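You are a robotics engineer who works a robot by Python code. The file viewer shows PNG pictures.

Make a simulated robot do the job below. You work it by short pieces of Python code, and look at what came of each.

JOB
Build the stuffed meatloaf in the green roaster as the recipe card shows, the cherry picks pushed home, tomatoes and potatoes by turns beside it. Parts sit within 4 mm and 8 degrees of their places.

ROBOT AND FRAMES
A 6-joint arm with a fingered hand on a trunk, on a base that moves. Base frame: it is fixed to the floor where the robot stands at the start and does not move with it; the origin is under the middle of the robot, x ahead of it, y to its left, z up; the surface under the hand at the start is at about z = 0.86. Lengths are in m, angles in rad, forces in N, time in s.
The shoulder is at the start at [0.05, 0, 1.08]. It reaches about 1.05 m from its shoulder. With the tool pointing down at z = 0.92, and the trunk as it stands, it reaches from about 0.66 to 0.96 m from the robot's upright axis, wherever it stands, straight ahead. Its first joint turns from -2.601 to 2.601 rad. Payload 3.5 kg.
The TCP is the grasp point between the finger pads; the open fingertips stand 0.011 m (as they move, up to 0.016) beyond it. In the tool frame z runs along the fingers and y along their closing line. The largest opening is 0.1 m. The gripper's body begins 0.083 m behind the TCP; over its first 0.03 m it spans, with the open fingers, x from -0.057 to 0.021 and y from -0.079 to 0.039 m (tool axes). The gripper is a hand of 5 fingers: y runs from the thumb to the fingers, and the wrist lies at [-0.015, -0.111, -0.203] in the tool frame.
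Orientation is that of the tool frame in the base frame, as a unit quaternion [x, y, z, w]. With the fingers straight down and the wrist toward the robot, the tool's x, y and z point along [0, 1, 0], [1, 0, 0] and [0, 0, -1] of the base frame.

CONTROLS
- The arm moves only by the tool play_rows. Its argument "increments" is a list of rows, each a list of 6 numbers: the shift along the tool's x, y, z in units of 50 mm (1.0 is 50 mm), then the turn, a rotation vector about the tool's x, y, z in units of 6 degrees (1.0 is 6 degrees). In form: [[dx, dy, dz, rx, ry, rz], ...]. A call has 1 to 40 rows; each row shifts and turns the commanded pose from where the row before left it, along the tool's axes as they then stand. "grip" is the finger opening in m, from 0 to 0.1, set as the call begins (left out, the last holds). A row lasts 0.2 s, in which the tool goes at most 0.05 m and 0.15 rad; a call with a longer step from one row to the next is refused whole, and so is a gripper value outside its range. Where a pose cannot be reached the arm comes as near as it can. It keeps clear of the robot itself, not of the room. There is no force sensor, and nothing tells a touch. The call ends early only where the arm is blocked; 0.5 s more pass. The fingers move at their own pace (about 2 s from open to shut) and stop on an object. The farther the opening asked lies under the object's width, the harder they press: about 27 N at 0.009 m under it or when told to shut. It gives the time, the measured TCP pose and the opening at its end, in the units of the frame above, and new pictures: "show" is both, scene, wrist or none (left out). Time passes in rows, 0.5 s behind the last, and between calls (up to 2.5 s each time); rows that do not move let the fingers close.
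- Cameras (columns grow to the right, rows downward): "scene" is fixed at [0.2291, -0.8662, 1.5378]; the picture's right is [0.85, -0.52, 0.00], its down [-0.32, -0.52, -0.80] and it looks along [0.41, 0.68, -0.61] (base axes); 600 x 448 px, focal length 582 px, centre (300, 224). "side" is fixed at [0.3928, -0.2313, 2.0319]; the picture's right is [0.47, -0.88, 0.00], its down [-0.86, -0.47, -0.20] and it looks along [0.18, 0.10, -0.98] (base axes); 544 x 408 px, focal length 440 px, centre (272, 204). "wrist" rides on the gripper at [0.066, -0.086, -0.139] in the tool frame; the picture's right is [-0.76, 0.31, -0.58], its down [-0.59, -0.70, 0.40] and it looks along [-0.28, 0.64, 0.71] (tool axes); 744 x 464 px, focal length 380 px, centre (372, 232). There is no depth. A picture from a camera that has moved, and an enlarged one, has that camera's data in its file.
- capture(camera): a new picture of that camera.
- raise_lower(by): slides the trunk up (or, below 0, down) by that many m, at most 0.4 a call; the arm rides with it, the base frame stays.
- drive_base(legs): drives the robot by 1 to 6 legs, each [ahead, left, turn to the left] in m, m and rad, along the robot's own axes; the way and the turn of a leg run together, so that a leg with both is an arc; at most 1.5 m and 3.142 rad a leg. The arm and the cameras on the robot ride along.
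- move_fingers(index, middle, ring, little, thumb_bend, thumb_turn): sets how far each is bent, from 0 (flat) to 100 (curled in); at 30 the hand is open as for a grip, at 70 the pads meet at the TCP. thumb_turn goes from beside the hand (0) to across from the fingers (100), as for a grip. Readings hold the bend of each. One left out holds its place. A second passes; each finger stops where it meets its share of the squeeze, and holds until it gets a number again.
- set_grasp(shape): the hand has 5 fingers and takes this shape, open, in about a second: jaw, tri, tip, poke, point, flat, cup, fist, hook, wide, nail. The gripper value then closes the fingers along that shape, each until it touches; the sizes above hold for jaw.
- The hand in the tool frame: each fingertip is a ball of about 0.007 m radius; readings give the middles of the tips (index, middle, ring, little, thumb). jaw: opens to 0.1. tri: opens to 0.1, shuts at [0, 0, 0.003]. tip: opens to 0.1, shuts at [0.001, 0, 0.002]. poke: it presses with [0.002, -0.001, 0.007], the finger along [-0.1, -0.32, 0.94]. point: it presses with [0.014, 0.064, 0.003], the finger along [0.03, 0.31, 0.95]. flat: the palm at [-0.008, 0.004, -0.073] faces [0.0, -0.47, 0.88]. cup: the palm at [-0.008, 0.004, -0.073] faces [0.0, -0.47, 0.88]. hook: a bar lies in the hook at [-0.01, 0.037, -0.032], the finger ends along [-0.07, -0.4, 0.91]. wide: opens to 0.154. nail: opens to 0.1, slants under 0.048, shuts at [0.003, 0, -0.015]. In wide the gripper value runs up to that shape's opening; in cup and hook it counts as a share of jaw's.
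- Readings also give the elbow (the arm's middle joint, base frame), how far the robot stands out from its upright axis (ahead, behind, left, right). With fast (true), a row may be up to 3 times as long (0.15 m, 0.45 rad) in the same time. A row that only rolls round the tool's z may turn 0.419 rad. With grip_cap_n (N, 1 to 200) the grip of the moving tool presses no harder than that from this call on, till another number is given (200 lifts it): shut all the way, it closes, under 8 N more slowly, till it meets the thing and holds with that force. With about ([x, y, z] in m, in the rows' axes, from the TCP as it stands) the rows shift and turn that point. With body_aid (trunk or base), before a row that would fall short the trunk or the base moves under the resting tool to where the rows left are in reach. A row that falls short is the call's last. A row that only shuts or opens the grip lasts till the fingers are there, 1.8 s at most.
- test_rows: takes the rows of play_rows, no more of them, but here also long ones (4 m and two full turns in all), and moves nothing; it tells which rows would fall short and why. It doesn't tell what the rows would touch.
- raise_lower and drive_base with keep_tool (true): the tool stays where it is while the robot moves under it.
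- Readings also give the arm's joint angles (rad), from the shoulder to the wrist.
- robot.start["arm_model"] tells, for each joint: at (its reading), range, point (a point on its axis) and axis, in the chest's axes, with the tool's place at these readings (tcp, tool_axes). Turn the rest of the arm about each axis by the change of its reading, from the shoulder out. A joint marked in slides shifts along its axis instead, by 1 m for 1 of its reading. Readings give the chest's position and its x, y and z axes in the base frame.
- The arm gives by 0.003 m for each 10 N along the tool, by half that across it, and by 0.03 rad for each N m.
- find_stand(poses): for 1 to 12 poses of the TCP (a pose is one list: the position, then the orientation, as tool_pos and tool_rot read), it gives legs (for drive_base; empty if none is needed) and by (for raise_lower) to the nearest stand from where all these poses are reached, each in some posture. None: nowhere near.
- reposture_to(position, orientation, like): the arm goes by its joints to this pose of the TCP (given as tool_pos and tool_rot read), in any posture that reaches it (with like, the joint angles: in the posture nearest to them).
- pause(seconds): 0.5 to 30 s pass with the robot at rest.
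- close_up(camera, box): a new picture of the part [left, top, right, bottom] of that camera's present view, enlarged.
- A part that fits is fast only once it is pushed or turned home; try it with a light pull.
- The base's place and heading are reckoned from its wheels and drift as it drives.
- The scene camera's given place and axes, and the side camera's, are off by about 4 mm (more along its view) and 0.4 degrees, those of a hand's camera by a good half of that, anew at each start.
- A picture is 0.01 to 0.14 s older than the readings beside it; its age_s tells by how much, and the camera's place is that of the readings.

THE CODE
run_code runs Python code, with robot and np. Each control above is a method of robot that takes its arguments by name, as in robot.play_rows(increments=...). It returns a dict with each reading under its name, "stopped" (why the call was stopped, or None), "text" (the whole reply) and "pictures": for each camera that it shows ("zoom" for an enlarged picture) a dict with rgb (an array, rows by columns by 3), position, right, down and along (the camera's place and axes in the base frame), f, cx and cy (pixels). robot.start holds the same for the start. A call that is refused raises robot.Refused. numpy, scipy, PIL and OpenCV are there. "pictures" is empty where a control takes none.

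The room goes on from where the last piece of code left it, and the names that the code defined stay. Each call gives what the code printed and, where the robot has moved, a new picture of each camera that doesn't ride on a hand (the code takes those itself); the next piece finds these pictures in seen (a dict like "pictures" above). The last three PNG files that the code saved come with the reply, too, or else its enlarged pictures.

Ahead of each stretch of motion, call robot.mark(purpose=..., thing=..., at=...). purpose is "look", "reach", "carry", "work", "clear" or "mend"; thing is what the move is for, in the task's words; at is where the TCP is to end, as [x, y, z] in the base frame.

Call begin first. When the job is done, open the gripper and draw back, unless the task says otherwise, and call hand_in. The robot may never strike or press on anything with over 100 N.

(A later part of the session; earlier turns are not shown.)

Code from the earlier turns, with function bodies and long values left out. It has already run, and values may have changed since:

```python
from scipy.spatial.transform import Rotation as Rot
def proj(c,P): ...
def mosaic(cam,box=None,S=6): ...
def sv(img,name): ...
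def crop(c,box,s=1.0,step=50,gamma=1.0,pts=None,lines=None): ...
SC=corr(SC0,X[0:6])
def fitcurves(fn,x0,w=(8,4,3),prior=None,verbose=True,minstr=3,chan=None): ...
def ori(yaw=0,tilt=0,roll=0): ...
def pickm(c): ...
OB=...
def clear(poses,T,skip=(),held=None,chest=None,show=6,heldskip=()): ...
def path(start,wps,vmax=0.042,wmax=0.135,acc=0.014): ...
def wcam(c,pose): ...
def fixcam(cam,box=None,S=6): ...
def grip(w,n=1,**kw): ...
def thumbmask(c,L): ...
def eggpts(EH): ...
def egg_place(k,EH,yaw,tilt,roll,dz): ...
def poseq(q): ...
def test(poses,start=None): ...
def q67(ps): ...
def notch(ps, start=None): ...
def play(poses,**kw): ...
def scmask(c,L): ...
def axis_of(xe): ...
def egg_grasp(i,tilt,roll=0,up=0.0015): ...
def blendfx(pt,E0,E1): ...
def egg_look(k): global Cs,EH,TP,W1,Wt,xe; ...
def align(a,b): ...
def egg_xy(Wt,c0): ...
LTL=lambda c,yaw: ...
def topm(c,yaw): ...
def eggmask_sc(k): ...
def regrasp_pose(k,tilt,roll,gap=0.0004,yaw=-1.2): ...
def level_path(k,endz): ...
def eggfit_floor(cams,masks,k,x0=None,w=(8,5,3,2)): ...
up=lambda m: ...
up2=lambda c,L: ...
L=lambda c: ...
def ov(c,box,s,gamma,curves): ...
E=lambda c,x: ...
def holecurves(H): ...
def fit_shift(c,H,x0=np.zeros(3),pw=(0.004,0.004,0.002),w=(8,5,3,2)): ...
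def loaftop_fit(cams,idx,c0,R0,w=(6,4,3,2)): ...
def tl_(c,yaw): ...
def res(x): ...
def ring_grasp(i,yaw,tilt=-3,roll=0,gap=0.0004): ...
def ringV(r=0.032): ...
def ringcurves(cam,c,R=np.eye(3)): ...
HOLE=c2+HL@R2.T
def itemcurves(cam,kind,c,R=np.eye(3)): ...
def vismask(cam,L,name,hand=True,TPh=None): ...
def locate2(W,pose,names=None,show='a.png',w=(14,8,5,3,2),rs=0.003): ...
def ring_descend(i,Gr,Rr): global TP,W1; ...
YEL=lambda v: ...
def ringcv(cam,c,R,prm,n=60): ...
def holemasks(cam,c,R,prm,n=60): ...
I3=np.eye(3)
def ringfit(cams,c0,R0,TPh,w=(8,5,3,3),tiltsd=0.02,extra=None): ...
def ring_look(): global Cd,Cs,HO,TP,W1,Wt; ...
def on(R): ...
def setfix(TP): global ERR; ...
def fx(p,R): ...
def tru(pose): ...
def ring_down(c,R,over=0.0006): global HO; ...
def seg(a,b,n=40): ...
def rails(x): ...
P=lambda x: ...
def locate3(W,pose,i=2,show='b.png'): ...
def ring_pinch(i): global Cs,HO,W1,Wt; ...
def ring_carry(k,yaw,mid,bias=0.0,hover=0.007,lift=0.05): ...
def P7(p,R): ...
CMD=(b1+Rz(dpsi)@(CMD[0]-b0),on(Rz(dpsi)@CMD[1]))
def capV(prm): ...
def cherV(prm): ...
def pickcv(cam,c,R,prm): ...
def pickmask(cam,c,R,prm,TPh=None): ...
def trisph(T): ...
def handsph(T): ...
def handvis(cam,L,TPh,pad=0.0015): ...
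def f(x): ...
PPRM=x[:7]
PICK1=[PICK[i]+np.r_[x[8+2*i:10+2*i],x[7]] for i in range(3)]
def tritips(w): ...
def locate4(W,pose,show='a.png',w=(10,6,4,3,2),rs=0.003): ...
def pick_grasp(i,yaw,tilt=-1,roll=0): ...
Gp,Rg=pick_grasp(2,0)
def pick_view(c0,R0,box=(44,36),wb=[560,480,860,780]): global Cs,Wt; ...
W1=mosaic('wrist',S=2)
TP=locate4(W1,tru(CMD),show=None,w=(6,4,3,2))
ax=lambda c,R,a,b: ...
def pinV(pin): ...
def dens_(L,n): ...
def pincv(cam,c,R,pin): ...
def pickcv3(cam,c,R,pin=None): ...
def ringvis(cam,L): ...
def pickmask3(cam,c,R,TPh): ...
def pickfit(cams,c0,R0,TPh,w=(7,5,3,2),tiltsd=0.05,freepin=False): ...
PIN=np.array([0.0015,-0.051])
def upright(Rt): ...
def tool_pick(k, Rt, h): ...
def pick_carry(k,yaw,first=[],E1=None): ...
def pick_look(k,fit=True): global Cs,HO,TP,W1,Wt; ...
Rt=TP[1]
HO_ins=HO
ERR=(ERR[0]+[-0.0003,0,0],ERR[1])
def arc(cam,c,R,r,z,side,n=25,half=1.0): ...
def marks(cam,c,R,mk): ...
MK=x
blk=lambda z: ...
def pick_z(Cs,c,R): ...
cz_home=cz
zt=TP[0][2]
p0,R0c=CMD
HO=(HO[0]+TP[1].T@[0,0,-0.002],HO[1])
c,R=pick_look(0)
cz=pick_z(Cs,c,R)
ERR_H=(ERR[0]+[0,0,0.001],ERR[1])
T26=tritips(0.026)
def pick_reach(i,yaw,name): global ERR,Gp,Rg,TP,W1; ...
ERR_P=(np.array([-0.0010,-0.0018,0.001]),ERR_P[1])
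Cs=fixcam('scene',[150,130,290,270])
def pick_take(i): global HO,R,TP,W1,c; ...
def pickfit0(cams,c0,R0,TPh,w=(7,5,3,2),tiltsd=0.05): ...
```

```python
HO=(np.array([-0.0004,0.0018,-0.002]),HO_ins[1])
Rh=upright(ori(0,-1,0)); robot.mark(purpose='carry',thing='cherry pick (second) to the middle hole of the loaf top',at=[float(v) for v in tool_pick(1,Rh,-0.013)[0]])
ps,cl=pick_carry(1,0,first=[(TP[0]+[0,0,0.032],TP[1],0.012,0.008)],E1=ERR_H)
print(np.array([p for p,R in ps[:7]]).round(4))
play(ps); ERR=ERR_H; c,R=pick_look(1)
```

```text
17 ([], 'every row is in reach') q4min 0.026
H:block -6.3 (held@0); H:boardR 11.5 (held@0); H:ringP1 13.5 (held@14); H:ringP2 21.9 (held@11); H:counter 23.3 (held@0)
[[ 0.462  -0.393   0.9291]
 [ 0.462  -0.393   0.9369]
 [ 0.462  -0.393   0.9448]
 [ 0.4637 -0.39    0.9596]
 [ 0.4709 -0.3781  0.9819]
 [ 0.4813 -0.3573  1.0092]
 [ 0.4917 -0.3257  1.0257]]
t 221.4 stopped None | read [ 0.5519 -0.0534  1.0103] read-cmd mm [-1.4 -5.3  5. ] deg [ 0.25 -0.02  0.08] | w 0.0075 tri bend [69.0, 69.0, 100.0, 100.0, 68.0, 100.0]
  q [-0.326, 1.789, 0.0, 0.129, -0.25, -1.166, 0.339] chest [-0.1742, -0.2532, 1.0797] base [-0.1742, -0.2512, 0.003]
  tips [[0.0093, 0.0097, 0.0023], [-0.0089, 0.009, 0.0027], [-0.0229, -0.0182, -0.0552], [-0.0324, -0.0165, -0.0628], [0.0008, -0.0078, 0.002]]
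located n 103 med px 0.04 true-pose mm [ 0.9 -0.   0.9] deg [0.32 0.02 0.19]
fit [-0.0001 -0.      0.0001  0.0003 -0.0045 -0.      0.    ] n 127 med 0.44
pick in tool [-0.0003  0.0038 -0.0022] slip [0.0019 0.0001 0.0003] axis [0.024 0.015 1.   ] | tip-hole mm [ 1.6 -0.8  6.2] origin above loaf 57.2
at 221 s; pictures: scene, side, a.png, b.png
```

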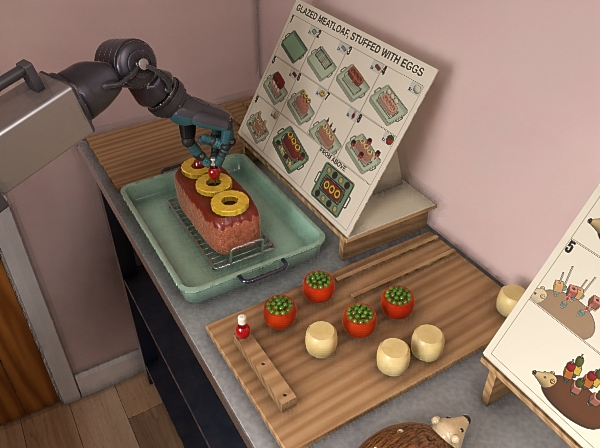

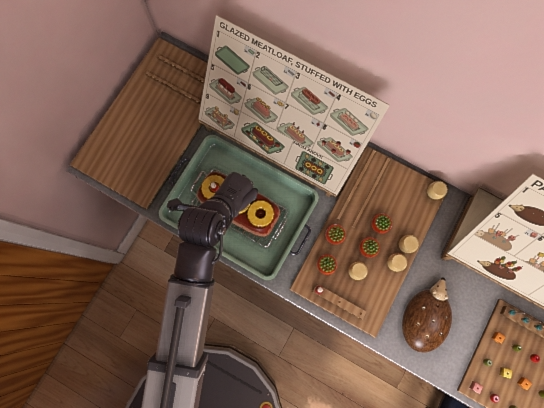

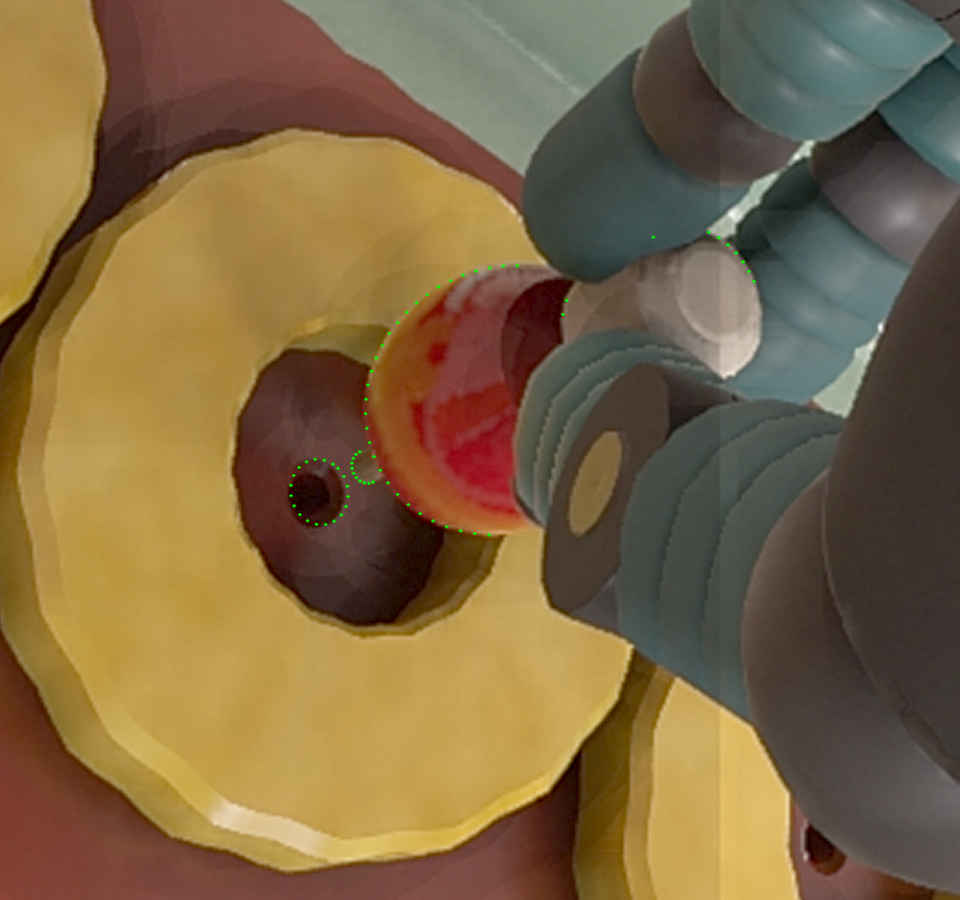

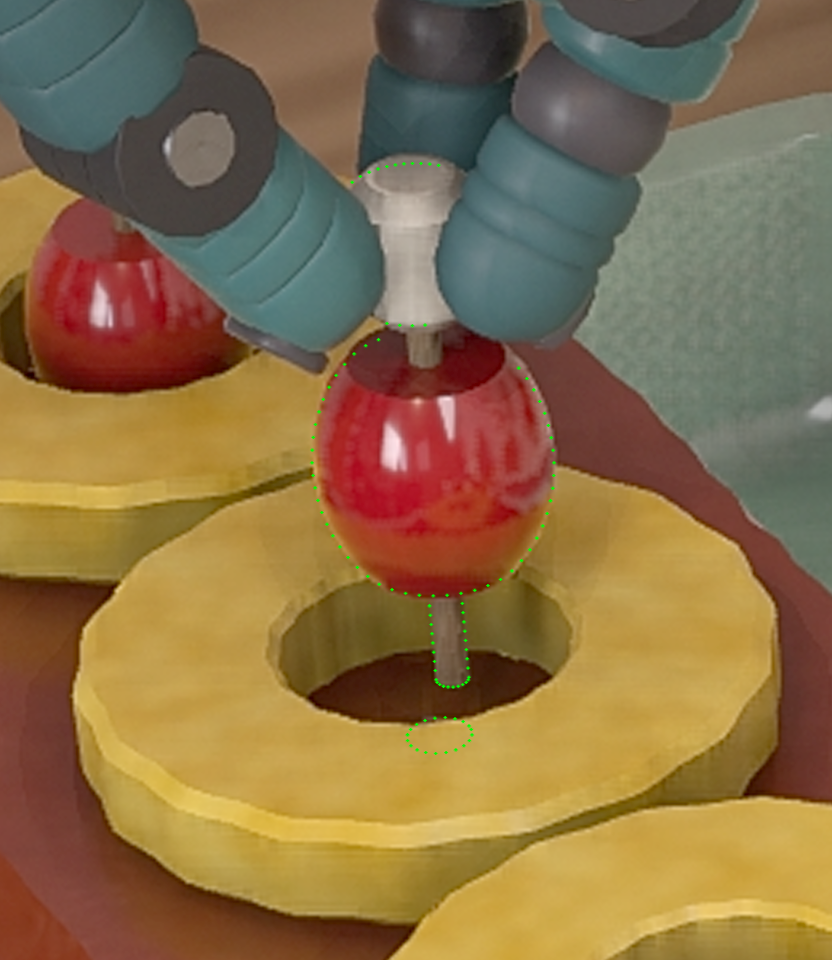

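```python
def pick_align(k):
    global c,R,Rt,ERR,ERR_H
    Eold=ERR; setfix(TP); ERR=(ERR[0]*0.7+Eold[0]*0.3,ERR[1]); ERR_H=ERR
    Rt=upright(TP[1]); a=tool_pick(k,Rt,0.0025); b=tool_pick(k,Rt,0.0013)
    mid=((TP[0]+a[0])/2,on(Rot.from_rotvec(Rot.from_matrix(Rt@TP[1].T).as_rotvec()/2).as_matrix()@TP[1]))
    play([fx(*mid),fx(*a),fx(*b)]); c,R=pick_look(k); return c+R[:,2]*PIN[1]-HOLE[k]
def pick_feed(k,name):
    global c,R,Rt,ERR,HO_ins
    setfix(TP); ERR=((ERR[0]*0.65+ERR_H[0]*0.35),ERR[1]); Rt=TP[1]
    robot.mark(purpose='work',thing=name+': push it home',at=[float(v) for v in tool_pick(k,Rt,-0.013)[0]])
    play([fx(*tool_pick(k,Rt,h)) for h in(0.0005,-0.001,-0.0035,-0.006)]); c,R=pick_look(k); HO_ins=HO; return c+R[:,2]*PIN[1]-HOLE[k]
e=pick_align(1)
if np.hypot(*e[:2])<0.0015: e=pick_feed(1,'cherry pick (second)')
```

```text
t 222.5 stopped None | read [ 0.5499 -0.0519  1.0041] read-cmd mm [-0.9 -3.8  3.5] deg [ 0.02 -0.08  0.11] | w 0.0075 tri bend [69.0, 69.0, 100.0, 100.0, 68.0, 100.0]
  q [-0.33, 1.778, 0.0, 0.117, -0.253, -1.129, 0.353] chest [-0.1742, -0.2533, 1.0797] base [-0.1742, -0.2512, 0.003]
  tips [[0.0093, 0.0097, 0.0023], [-0.0089, 0.009, 0.0027], [-0.0229, -0.0182, -0.0552], [-0.0324, -0.0165, -0.0628], [0.0008, -0.0078, 0.002]]
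located n 103 med px 0.05 true-pose mm [-1.1  0.4 -0.3] deg [-0.25 -0.13 -0.01]
fit [-0.0001  0.0001 -0.     -0.0026 -0.0052  0.     -0.    ] n 108 med 0.25
pick in tool [-0.0002  0.0038 -0.002 ] slip [ 0.0001  0.0001 -0.0002] axis [-0.003  0.008  1.   ] | tip-hole mm [-0.9  0.1  0.8] origin above loaf 51.8
t 223.6 stopped None | read [ 0.5498 -0.0514  0.9968] read-cmd mm [-1.7 -2.9  3.1] deg [ 0.02 -0.08  0.11] | w 0.0075 tri bend [69.0, 69.0, 100.0, 100.0, 68.0, 100.0]
  q [-0.33, 1.766, 0.0, 0.117, -0.255, -1.117, 0.356] chest [-0.1742, -0.2532, 1.0797] base [-0.1743, -0.2512, 0.003]
  tips [[0.0093, 0.0097, 0.0023], [-0.0089, 0.009, 0.0027], [-0.0229, -0.0182, -0.0552], [-0.0324, -0.0165, -0.0628], [0.0008, -0.0078, 0.002]]
located n 98 med px 0.05 true-pose mm [-0.1  0.8 -0.2] deg [-0.02 -0.01 -0.01]
fit [-0.0002  0.     -0.     -0.0017 -0.0073  0.      0.    ] n 89 med 0.27
pick in tool [-0.0003  0.0039 -0.0019] slip [ 0.     -0.     -0.0001] axis [-0.001  0.006  1.   ] | tip-hole mm [-0.   0.5 -6.3] origin above loaf 44.7
at 224 s; pictures: scene, side, a.png, b.png
```

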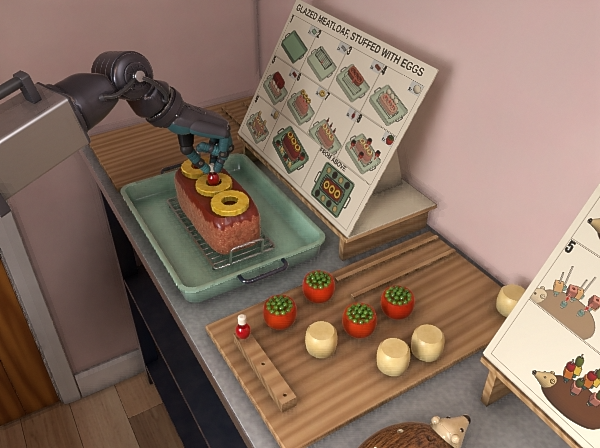

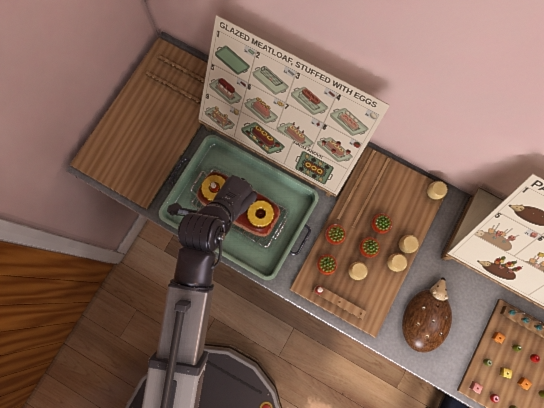

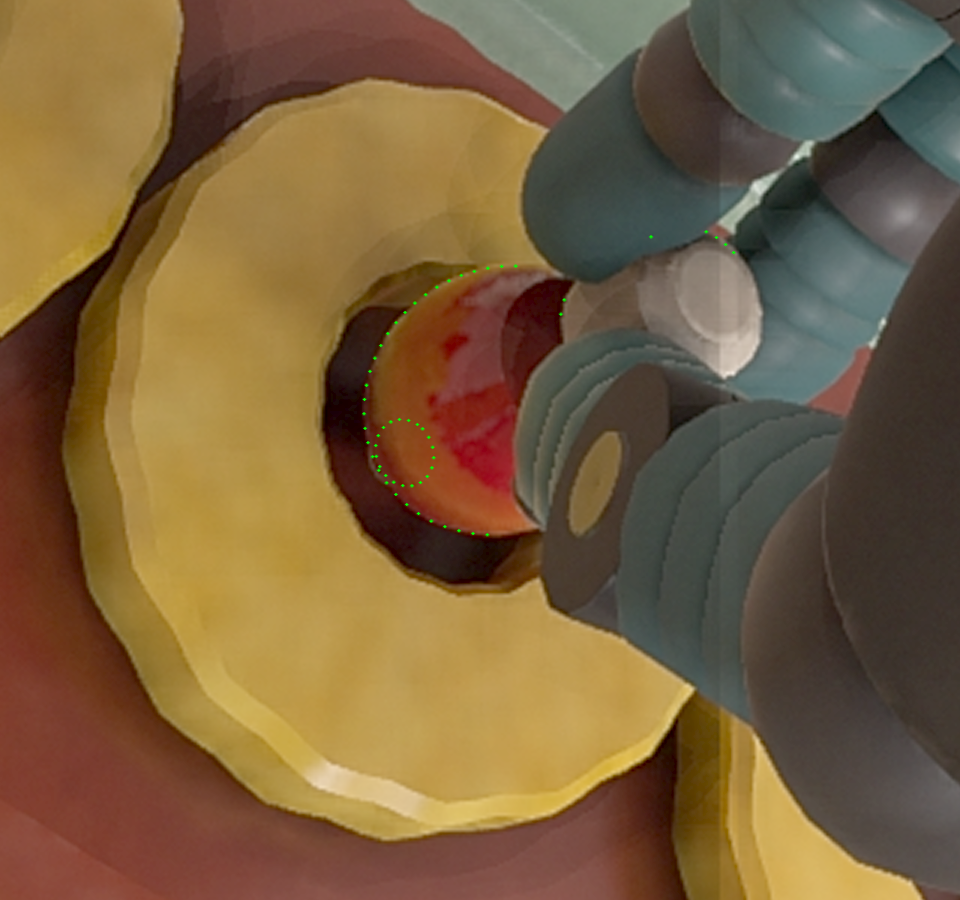

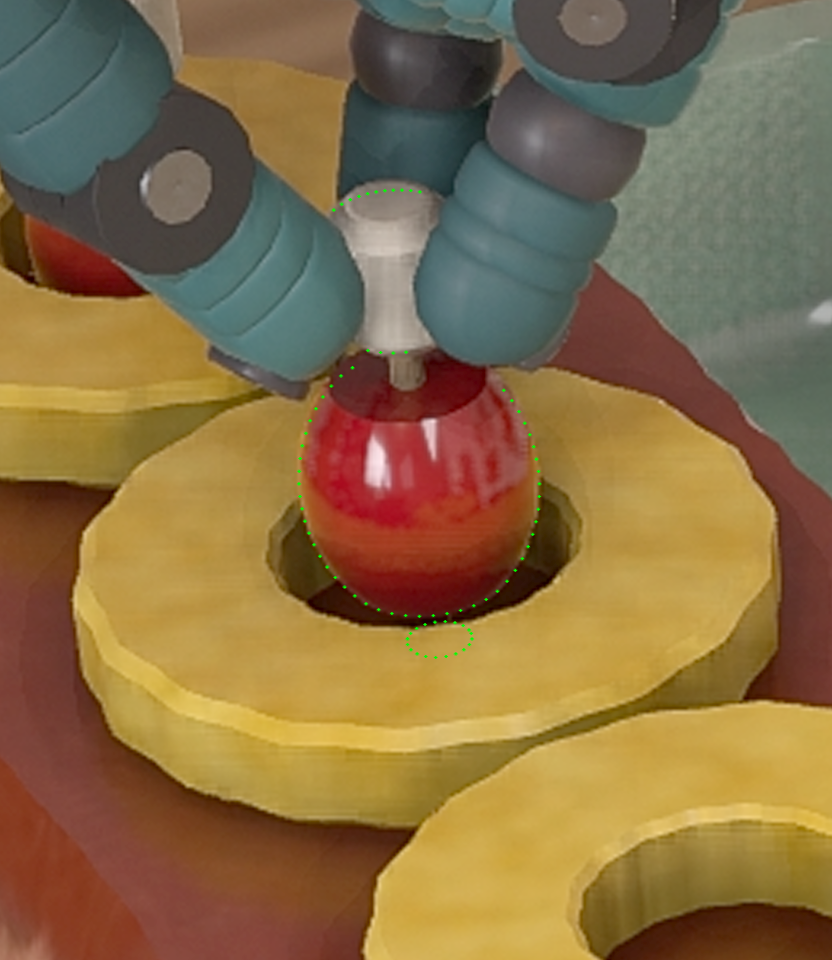

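```python
def pick_press(k,depth=0.0165):
    global c,R,cz_home,zt
    play([fx(*tool_pick(k,Rt,h)) for h in(-0.009,-0.012,-0.0145,-depth)]); c,R=pick_look(k)
    cz_home=pick_z(Cs,c,R); zt=TP[0][2]; print('origin above loaf',(cz_home[2]-HOLE[k][2])*1000)
pick_press(1)
```

```text
t 224.6 stopped None | read [ 0.5491 -0.0515  0.9904] read-cmd mm [-2.3 -3.1  7.1] deg [ 0.18 -0.4   0.36] | w 0.0072 tri bend [69.0, 70.0, 100.0, 100.0, 68.0, 100.0]
  q [-0.328, 1.752, 0.0, 0.115, -0.255, -1.101, 0.358] chest [-0.1746, -0.2541, 1.0806] base [-0.1742, -0.2512, 0.003]
  tips [[0.0079, 0.0092, 0.0029], [-0.0096, 0.0072, 0.0031], [-0.0229, -0.0182, -0.0552], [-0.0324, -0.0165, -0.0628], [0.0008, -0.0078, 0.002]]
located n 97 med px 0.04 true-pose mm [-0.5  0.6  2.4] deg [ 0.04 -0.12  0.06]
fit [ 0.0015  0.0004 -0.0002 -0.0149  0.0542  0.      0.    ] n 49 med 0.27
pick in tool [-0.0002  0.0037 -0.0034] slip [-0.0003  0.0001  0.0015] axis [-0.016  0.009  1.   ] | tip-hole mm [  0.1   0.2 -12.6] origin above loaf 38.4
origin above loaf 37.71845887269376
at 225 s; pictures: scene, side, a.png, b.png
```

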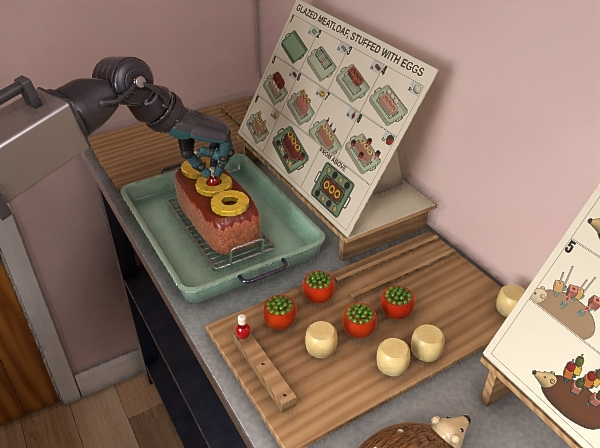

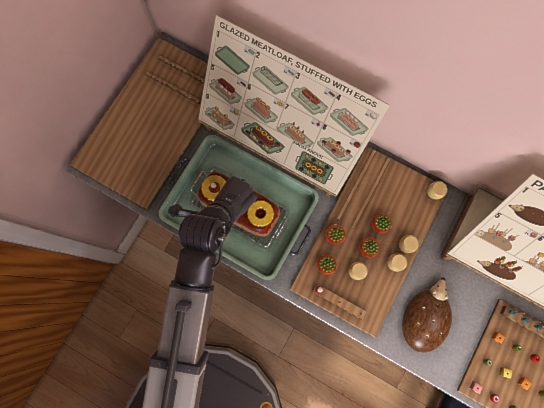

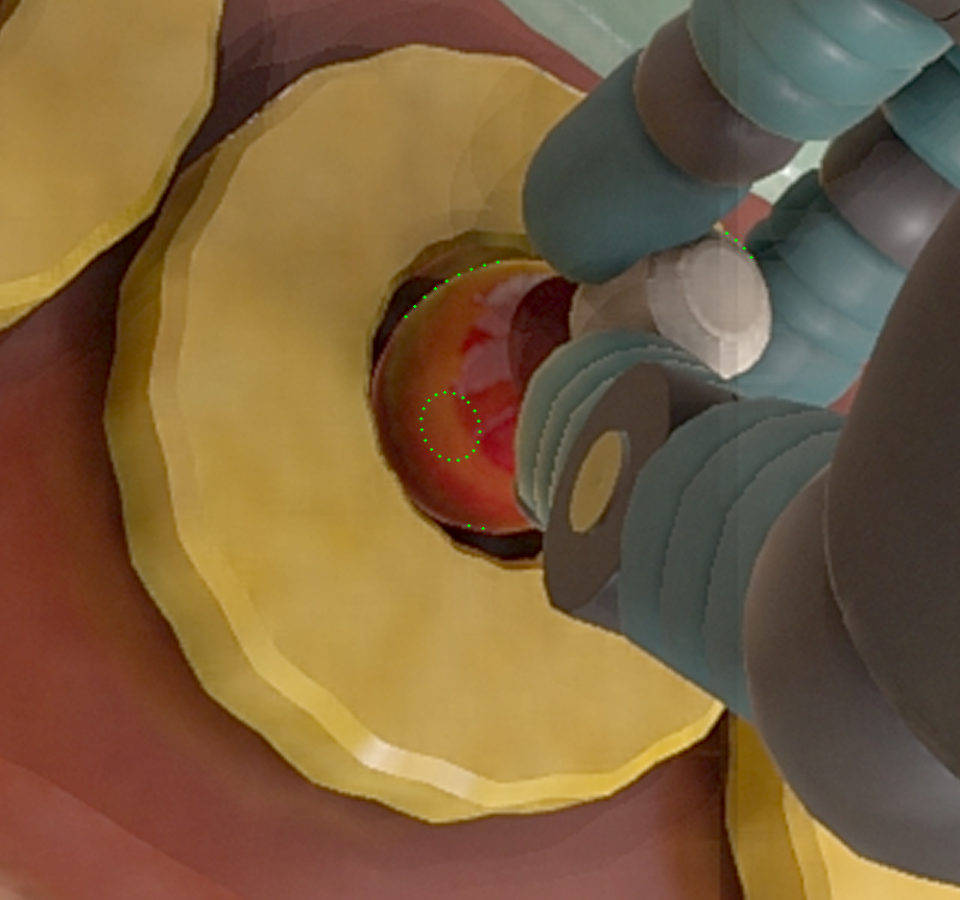

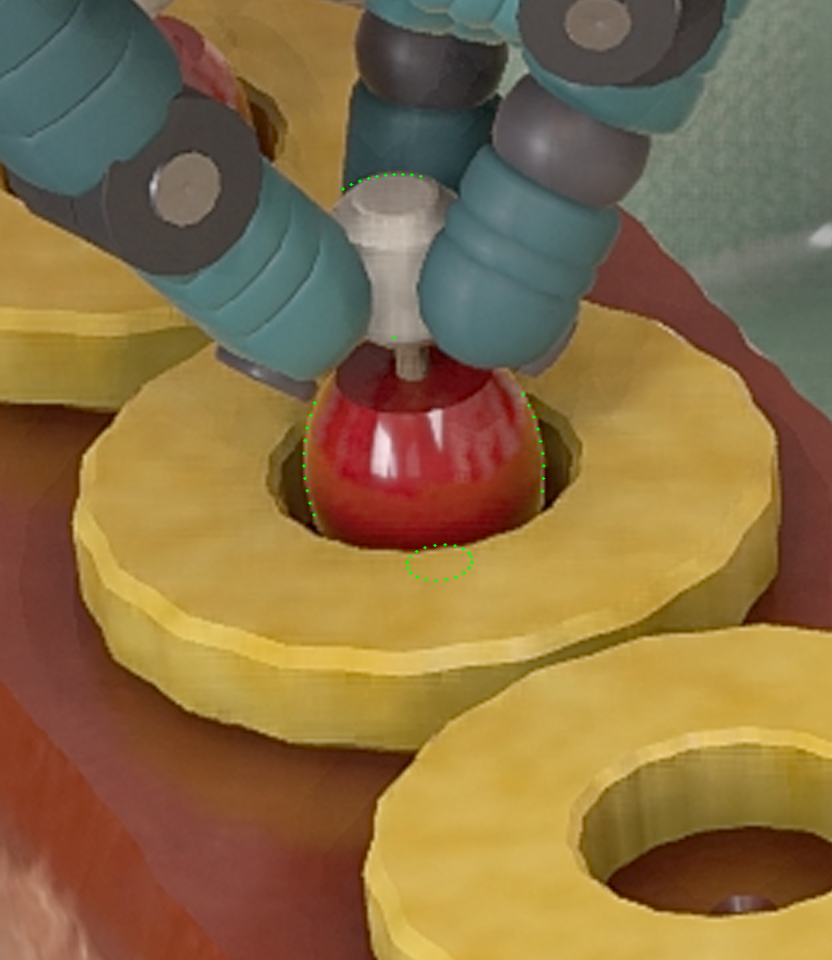

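```python
def pick_pull(k,name,cap=2):
    global HO,c,R,cz
    robot.mark(purpose='work',thing=name+': check with a light pull',at=[float(v) for v in TP[0]+[0,0,0.004]])
    p0,R0c=CMD
    play([(p0+[0,0,h],R0c) for h in(0.002,0.003,0.0045,0.006,0.0078)],grip=0.0,grip_cap_n=cap)
    HO=(HO[0]+TP[1].T@[0,0,-0.003],HO[1]); c,R=pick_look(k); cz=pick_z(Cs,c,R); print('hand rose',(TP[0][2]-zt)*1000,'pick origin above loaf',(cz[2]-HOLE[k][2])*1000)
    sv(crop(Cs,[140,90,440,390],3.2,step=0,gamma=0.7,pts=np.concatenate(marks(Cs,cz_home,R,MK))),'b.png')
pick_pull(1,'cherry pick (second)')
```

```text
t 226.1 stopped None | read [ 0.551  -0.0529  0.9933] read-cmd mm [-0.4 -4.5  2.2] deg [ 0.02 -0.08  0.11] | w 0.0076 tri bend [68.0, 68.0, 97.0, 100.0, 68.0, 100.0]
  q [-0.326, 1.759, 0.0, 0.117, -0.253, -1.112, 0.354] chest [-0.1735, -0.2525, 1.079] base [-0.1743, -0.2512, 0.003]
  tips [[0.0096, 0.0097, 0.0026], [-0.0085, 0.0102, 0.0037], [-0.0231, -0.0182, -0.0475], [-0.0324, -0.0171, -0.0551], [0.0003, -0.0096, 0.0034]]
located n 99 med px 0.05 true-pose mm [ 0.1 -0.3 -1.7] deg [-0.    0.05 -0.  ]
fit [-0.0003  0.0001  0.0002 -0.0034 -0.0112  0.      0.    ] n 78 med 0.31
pick in tool [0.0004 0.0028 0.0003] slip [-0.0007  0.0006 -0.0008] axis [-0.018  0.003  1.   ] | tip-hole mm [  0.1   0.2 -12.7] origin above loaf 38.3
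hand rose 3.701631217594481 pick origin above loaf 37.8655983500269
at 226 s; pictures: scene, side, a.png, b.png
```

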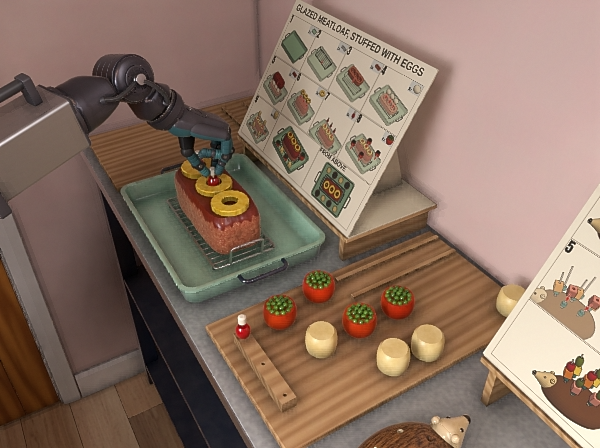

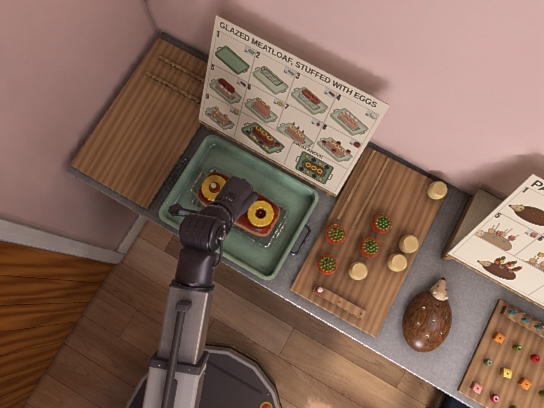

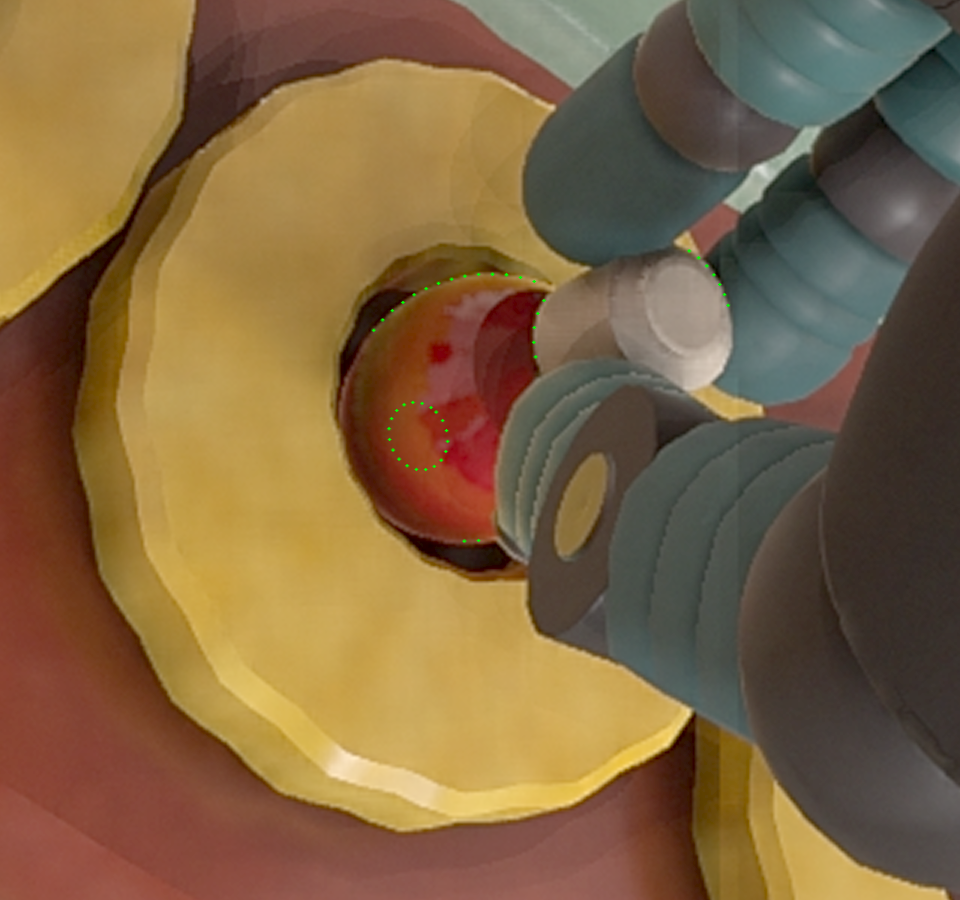

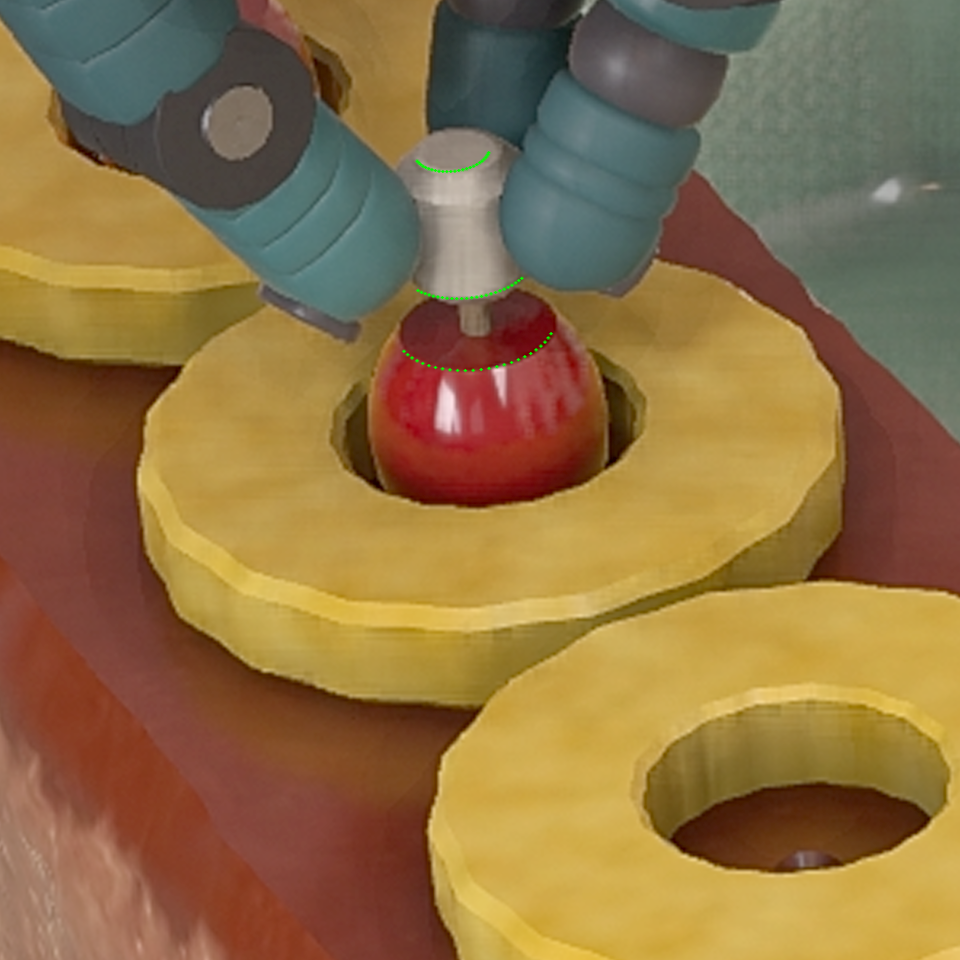

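```python
OB['pickP1']=pickm(HOLE[1]+[0,0,0.040]); setfix(TP); ERR_H=(ERR[0]+[0,0,0.0015],ERR[1])
ERR_P=(np.array([-0.0010,-0.0007,0.0018]),I3)
pick_reach(0,12,'cherry pick (third)')
if np.abs(TP[0]-Gp-[0,0,0.011]).max()<0.003: pick_take(0)
```

```text
pick0 8.3 (mf@11); pickP1 16.5 (ff@0); tom0 26.0 (mf@11); block 36.7 (mf@11) ([], 'every row is in reach') 0.01585119290153437
t 230.9 stopped None | read [ 0.4622 -0.3368  0.9373] read-cmd mm [-0.3 -3.4  2.8] deg [-0.22  0.    0.02] | w 0.0242 tri bend [59.0, 60.0, 94.0, 96.0, 60.0, 100.0]
  q [0.246, 1.691, 0.0, 0.017, 0.284, -1.108, -0.51] chest [-0.1739, -0.2551, 1.0796] base [-0.1743, -0.2512, 0.003]
  tips [[0.0091, 0.0203, 0.0041], [-0.0082, 0.0198, 0.0042], [-0.0238, -0.017, -0.0404], [-0.0338, -0.0155, -0.0487], [0.0, -0.0209, 0.0029]]
used ['pick0', 'tom0', 'tom1'] true-pose mm [ 0.5 -0.4  0.7] deg [-0.2  -0.63  0.12]
[ 0.00049643 -0.00043254  0.01174071]
t 231.9 stopped None | read [ 0.4603 -0.3368  0.9247] read-cmd mm [-1.7 -3.8  2. ] deg [ 0.03 -0.26 -0.27] | w 0.0242 tri bend [59.0, 60.0, 94.0, 96.0, 60.0, 100.0]
  q [0.243, 1.67, 0.0, 0.016, 0.281, -1.089, -0.501] chest [-0.1738, -0.2551, 1.0796] base [-0.1742, -0.2512, 0.003]
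  tips [[0.0091, 0.0203, 0.0041], [-0.0082, 0.0198, 0.0042], [-0.0238, -0.017, -0.0404], [-0.0338, -0.0155, -0.0487], [0.0, -0.0209, 0.0029]]
used ['pick0', 'tom0', 'tom1'] true-pose mm [-0.4  1.  -0.3] deg [-0.02 -0.32 -0.36]
off [-0.00035877  0.00102323 -0.00028757]
t 233.2 stopped None | read [ 0.4601 -0.3369  0.9247] read-cmd mm [-1.9 -3.9  2. ] deg [ 0.03 -0.26 -0.27] | w 0.0028 tri bend [70.0, 69.0, 94.0, 97.0, 68.0, 100.0]
  q [0.243, 1.67, 0.0, 0.016, 0.281, -1.091, -0.503] chest [-0.1739, -0.2551, 1.0796] base [-0.1742, -0.2512, 0.003]
  tips [[0.0089, 0.0073, 0.0019], [-0.0073, 0.008, 0.0044], [-0.0245, -0.0169, -0.0418], [-0.0328, -0.0166, -0.0513], [0.0012, -0.0113, 0.0027]]
fit [-0.0001  0.0004  0.0001  0.0022  0.0094] n 80 med 0.44
pick in tool [-0.0009  0.001  -0.0023] world axis [ 0.009 -0.002  1.   ] moved [-0.0001  0.0004  0.0001]
at 233 s; pictures: scene, side, a.png, b.png
```

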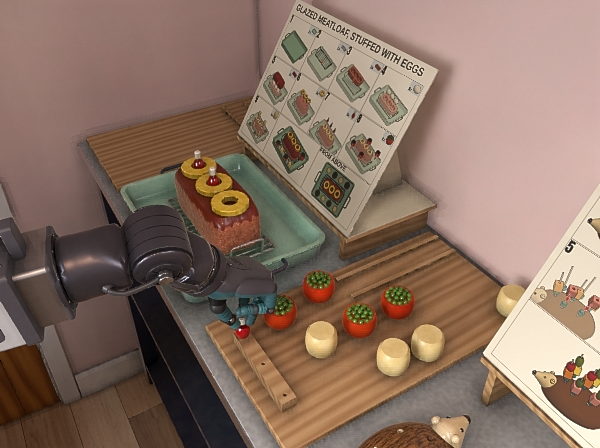

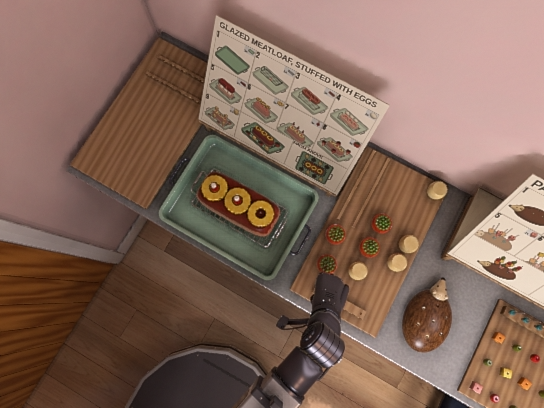

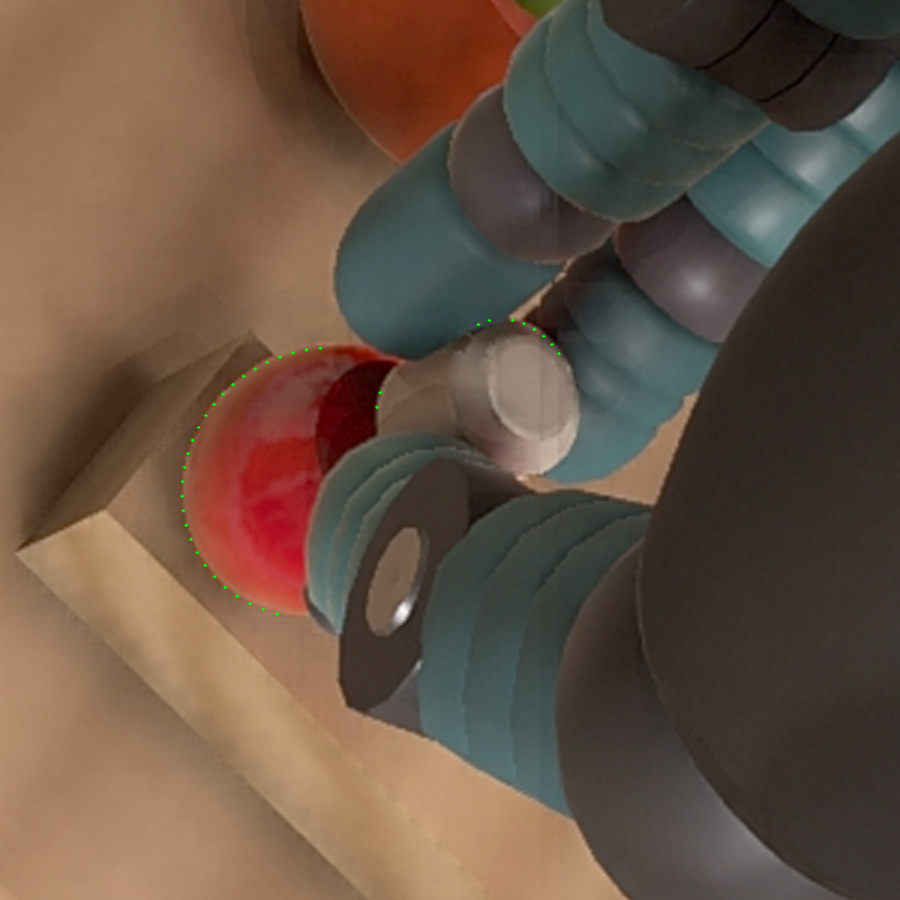

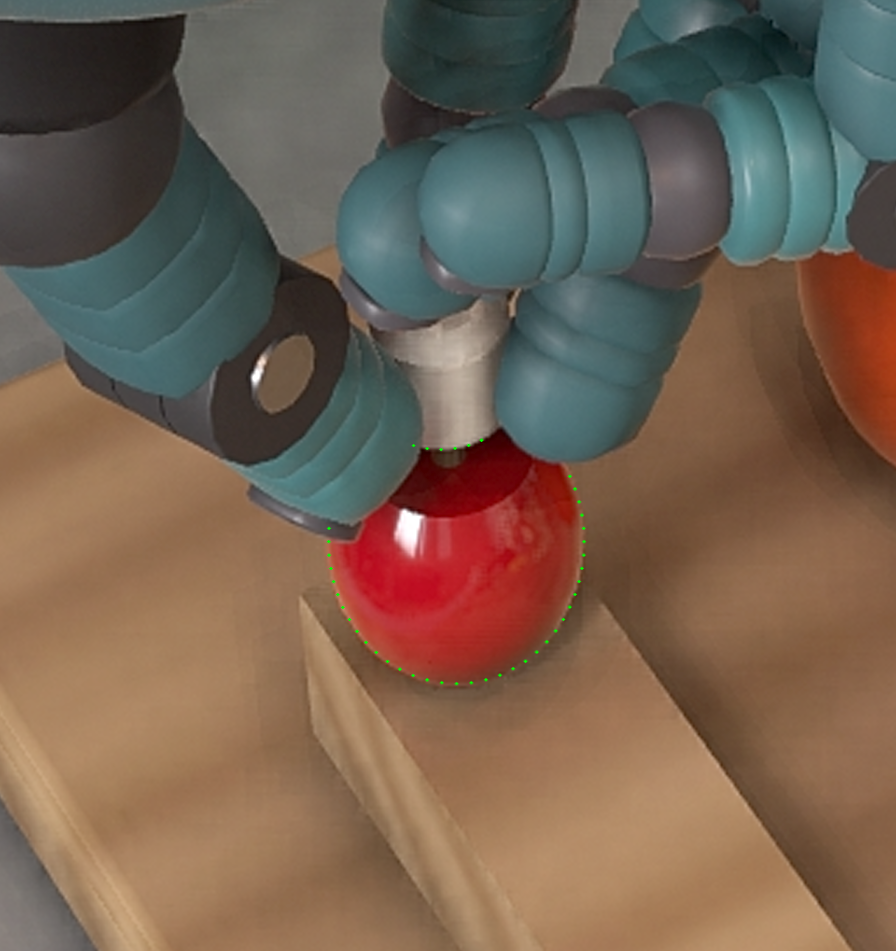

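```python
HO=(np.array([-0.0005,0.0025,-0.0025]),HO_ins[1])
Rh=upright(ori(0,-1,0)); robot.mark(purpose='carry',thing='cherry pick (third) to the right hole of the loaf top',at=[float(v) for v in tool_pick(2,Rh,-0.013)[0]])
ps,cl=pick_carry(2,0,first=[(TP[0]+[0,0,0.032],TP[1],0.012,0.008)],E1=ERR_H)
play(ps); ERR=ERR_H; c,R=pick_look(2)
```

```text
14 ([], 'every row is in reach') q4min 0.017
H:block -6.7 (held@0); H:boardR 11.1 (held@0); H:ringP2 13.7 (held@11); H:counter 22.9 (held@0); H:loafTP 24.8 (held@11)
t 236.9 stopped None | read [ 0.5497 -0.1183  1.0091] read-cmd mm [-2.  -4.4  4.7] deg [ 0.18 -0.08 -0.06] | w 0.0013 tri bend [70.0, 70.0, 100.0, 100.0, 68.0, 100.0]
  q [-0.218, 1.791, 0.0, 0.101, -0.173, -1.117, 0.239] chest [-0.1746, -0.2535, 1.0795] base [-0.1742, -0.2512, 0.003]
  tips [[0.0094, 0.0059, 0.0019], [-0.0093, 0.0068, 0.0041], [-0.023, -0.0197, -0.0549], [-0.0328, -0.0171, -0.0635], [-0.0003, -0.0108, 0.0037]]
located n 106 med px 0.04 true-pose mm [-0.9  0.8 -0.1] deg [ 0.17  0.05 -0.17]
fit [-0.0001 -0.0003 -0.0001  0.0218 -0.0003 -0.      0.    ] n 117 med 0.48
pick in tool [-0.0006  0.001  -0.0032] slip [-0.0015 -0.0001  0.0006] axis [-0.031 -0.013  0.999] | tip-hole mm [-0.8  1.4  5.6] origin above loaf 56.5
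at 237 s; pictures: scene, side, a.png, b.png
```

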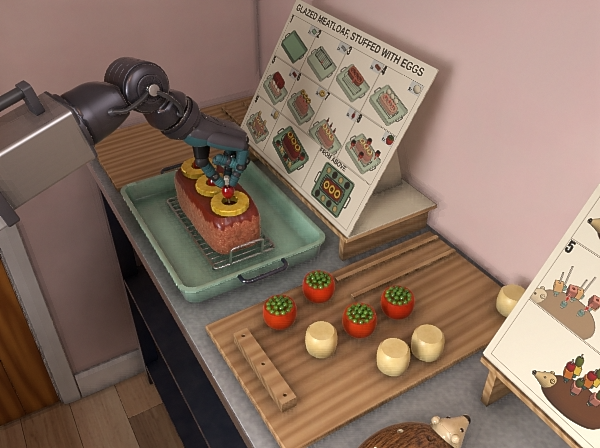

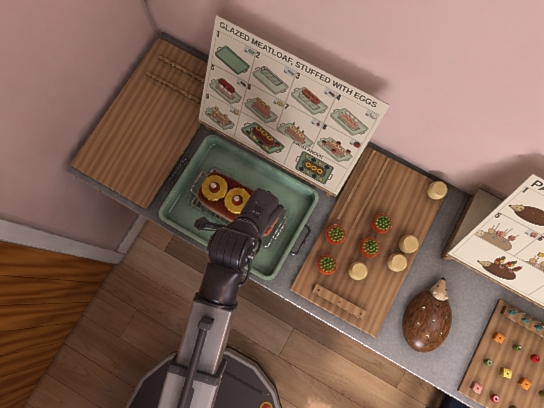

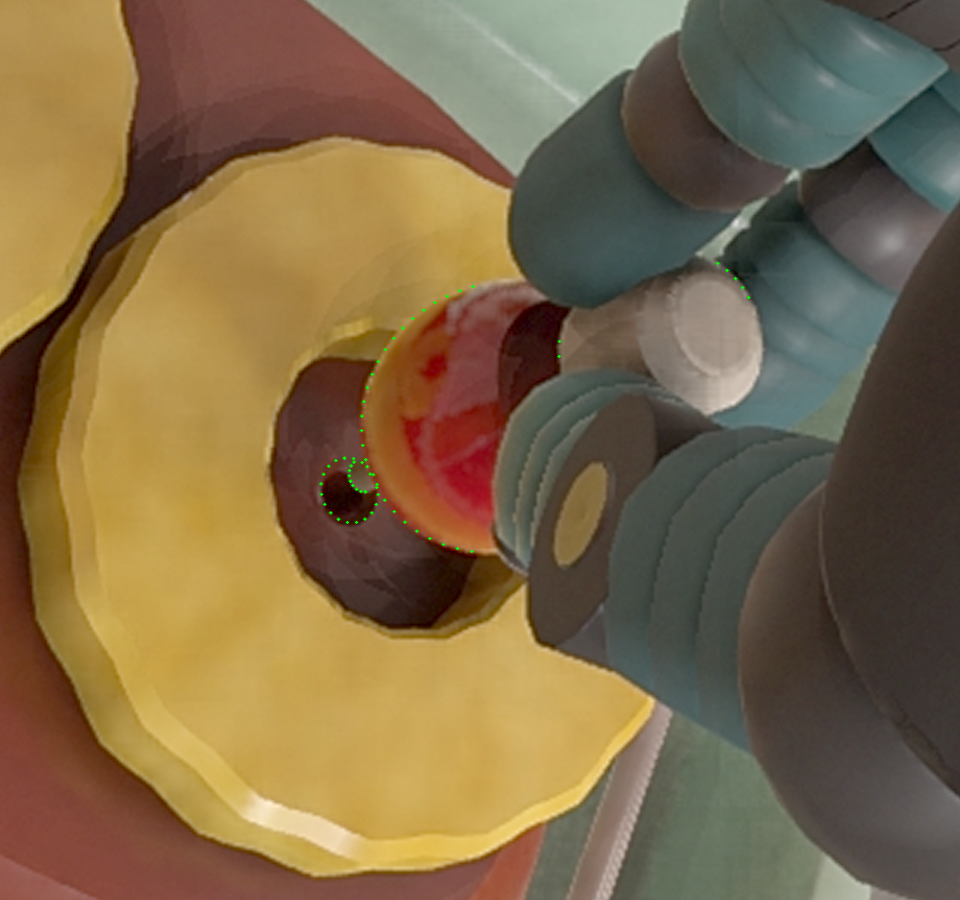

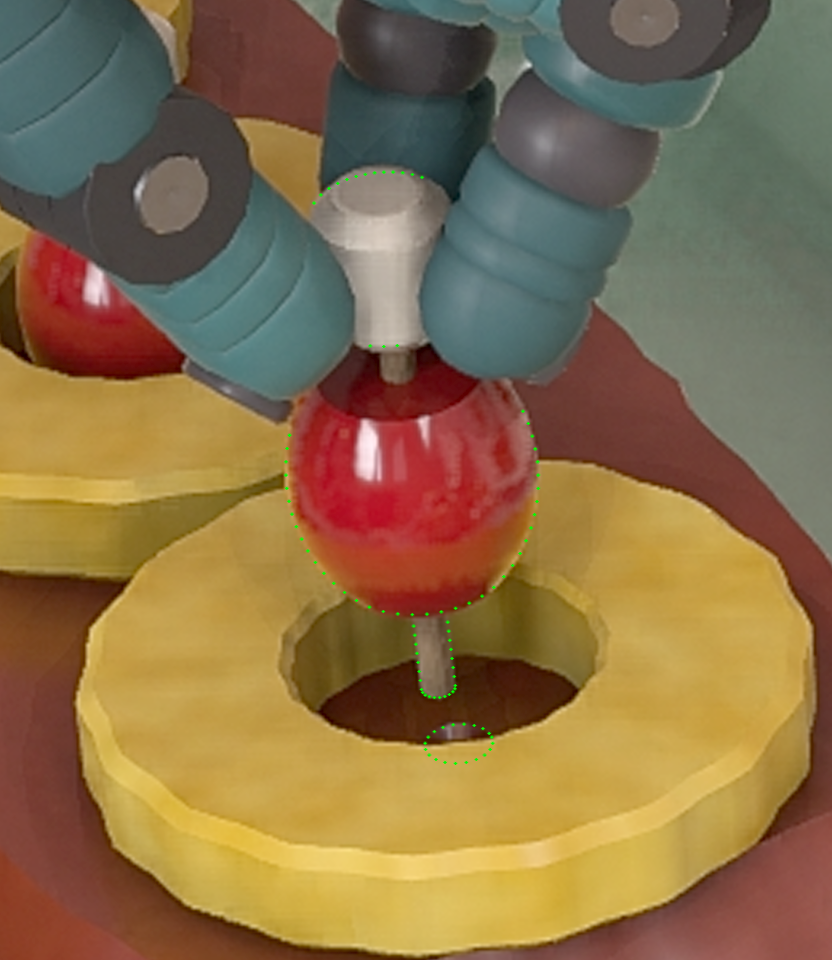

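```python
e=pick_align(2)
if np.hypot(*e[:2])<0.0015:
    e=pick_feed(2,'cherry pick (third)')
    if e[2]<-0.005: pick_press(2)
```

```text
t 237.9 stopped None | read [ 0.5517 -0.1173  1.0044] read-cmd mm [-2.1 -2.9  4.2] deg [ 0.05  0.01 -0.09] | w 0.0013 tri bend [70.0, 70.0, 100.0, 100.0, 68.0, 100.0]
  q [-0.218, 1.785, 0.0, 0.11, -0.18, -1.148, 0.232] chest [-0.1746, -0.2535, 1.0795] base [-0.1743, -0.2512, 0.003]
  tips [[0.0094, 0.0059, 0.0019], [-0.0093, 0.0068, 0.0041], [-0.023, -0.0197, -0.0549], [-0.0328, -0.0171, -0.0635], [-0.0003, -0.0108, 0.0037]]
located n 99 med px 0.05 true-pose mm [-0.4 -0.2 -0.6] deg [-0.18  0.1   0.  ]
fit [-0.0003 -0.0001  0.0001  0.0048 -0.0096 -0.      0.    ] n 103 med 0.23
pick in tool [-0.0005  0.0009 -0.0032] slip [-0.0001  0.0001  0.    ] axis [0.001 0.004 1.   ] | tip-hole mm [-0.4 -0.3  0.8] origin above loaf 51.8
t 238.9 stopped None | read [ 0.5518 -0.1169  0.9965] read-cmd mm [-2.3 -2.5  3.2] deg [ 0.13  0.09 -0.09] | w 0.0013 tri bend [70.0, 70.0, 100.0, 100.0, 68.0, 100.0]
  q [-0.218, 1.773, 0.0, 0.108, -0.18, -1.136, 0.234] chest [-0.1746, -0.2535, 1.0795] base [-0.1742, -0.2512, 0.003]
  tips [[0.0094, 0.0059, 0.0019], [-0.0093, 0.0068, 0.0041], [-0.023, -0.0197, -0.0549], [-0.0328, -0.0171, -0.0635], [-0.0003, -0.0108, 0.0037]]
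located n 88 med px 0.05 true-pose mm [ 0.2 -0.2 -0.8] deg [-0.02  0.06 -0.02]
fit [ 0.     -0.0001  0.      0.0017  0.0011  0.      0.    ] n 90 med 0.27
pick in tool [-0.0004  0.0012 -0.003 ] slip [ 0.0003  0.0001 -0.0002] axis [0.01  0.008 1.   ] | tip-hole mm [ 0.  -0.5 -7. ] origin above loaf 44.0
t 240.2 stopped None | read [ 0.5534 -0.1183  0.9889] read-cmd mm [-0.3 -3.8  5.9] deg [ 0.29 -0.07  0.08] | w 0.0023 tri bend [70.0, 70.0, 100.0, 100.0, 68.0, 100.0]
  q [-0.218, 1.759, 0.0, 0.108, -0.18, -1.121, 0.236] chest [-0.1757, -0.2526, 1.0796] base [-0.1743, -0.2512, 0.003]
  tips [[0.0086, 0.0064, 0.0029], [-0.0084, 0.0059, 0.0039], [-0.023, -0.0197, -0.0549], [-0.0328, -0.0171, -0.0635], [-0.0003, -0.0108, 0.0037]]
located n 87 med px 0.05 true-pose mm [ 0.4 -0.1  2.1] deg [ 0.07 -0.16  0.07]
fit [ 0.0001  0.     -0.0001 -0.0024  0.0045  0.      0.    ] n 50 med 0.31
pick in tool [-0.0002  0.0007 -0.0045] slip [-0.0006  0.0003  0.0015] axis [0.    0.005 1.   ] | tip-hole mm [ -0.2  -0.1 -12.9] origin above loaf 38.1
origin above loaf 37.81523425257094
at 240 s; pictures: scene, side, a.png, b.png
```

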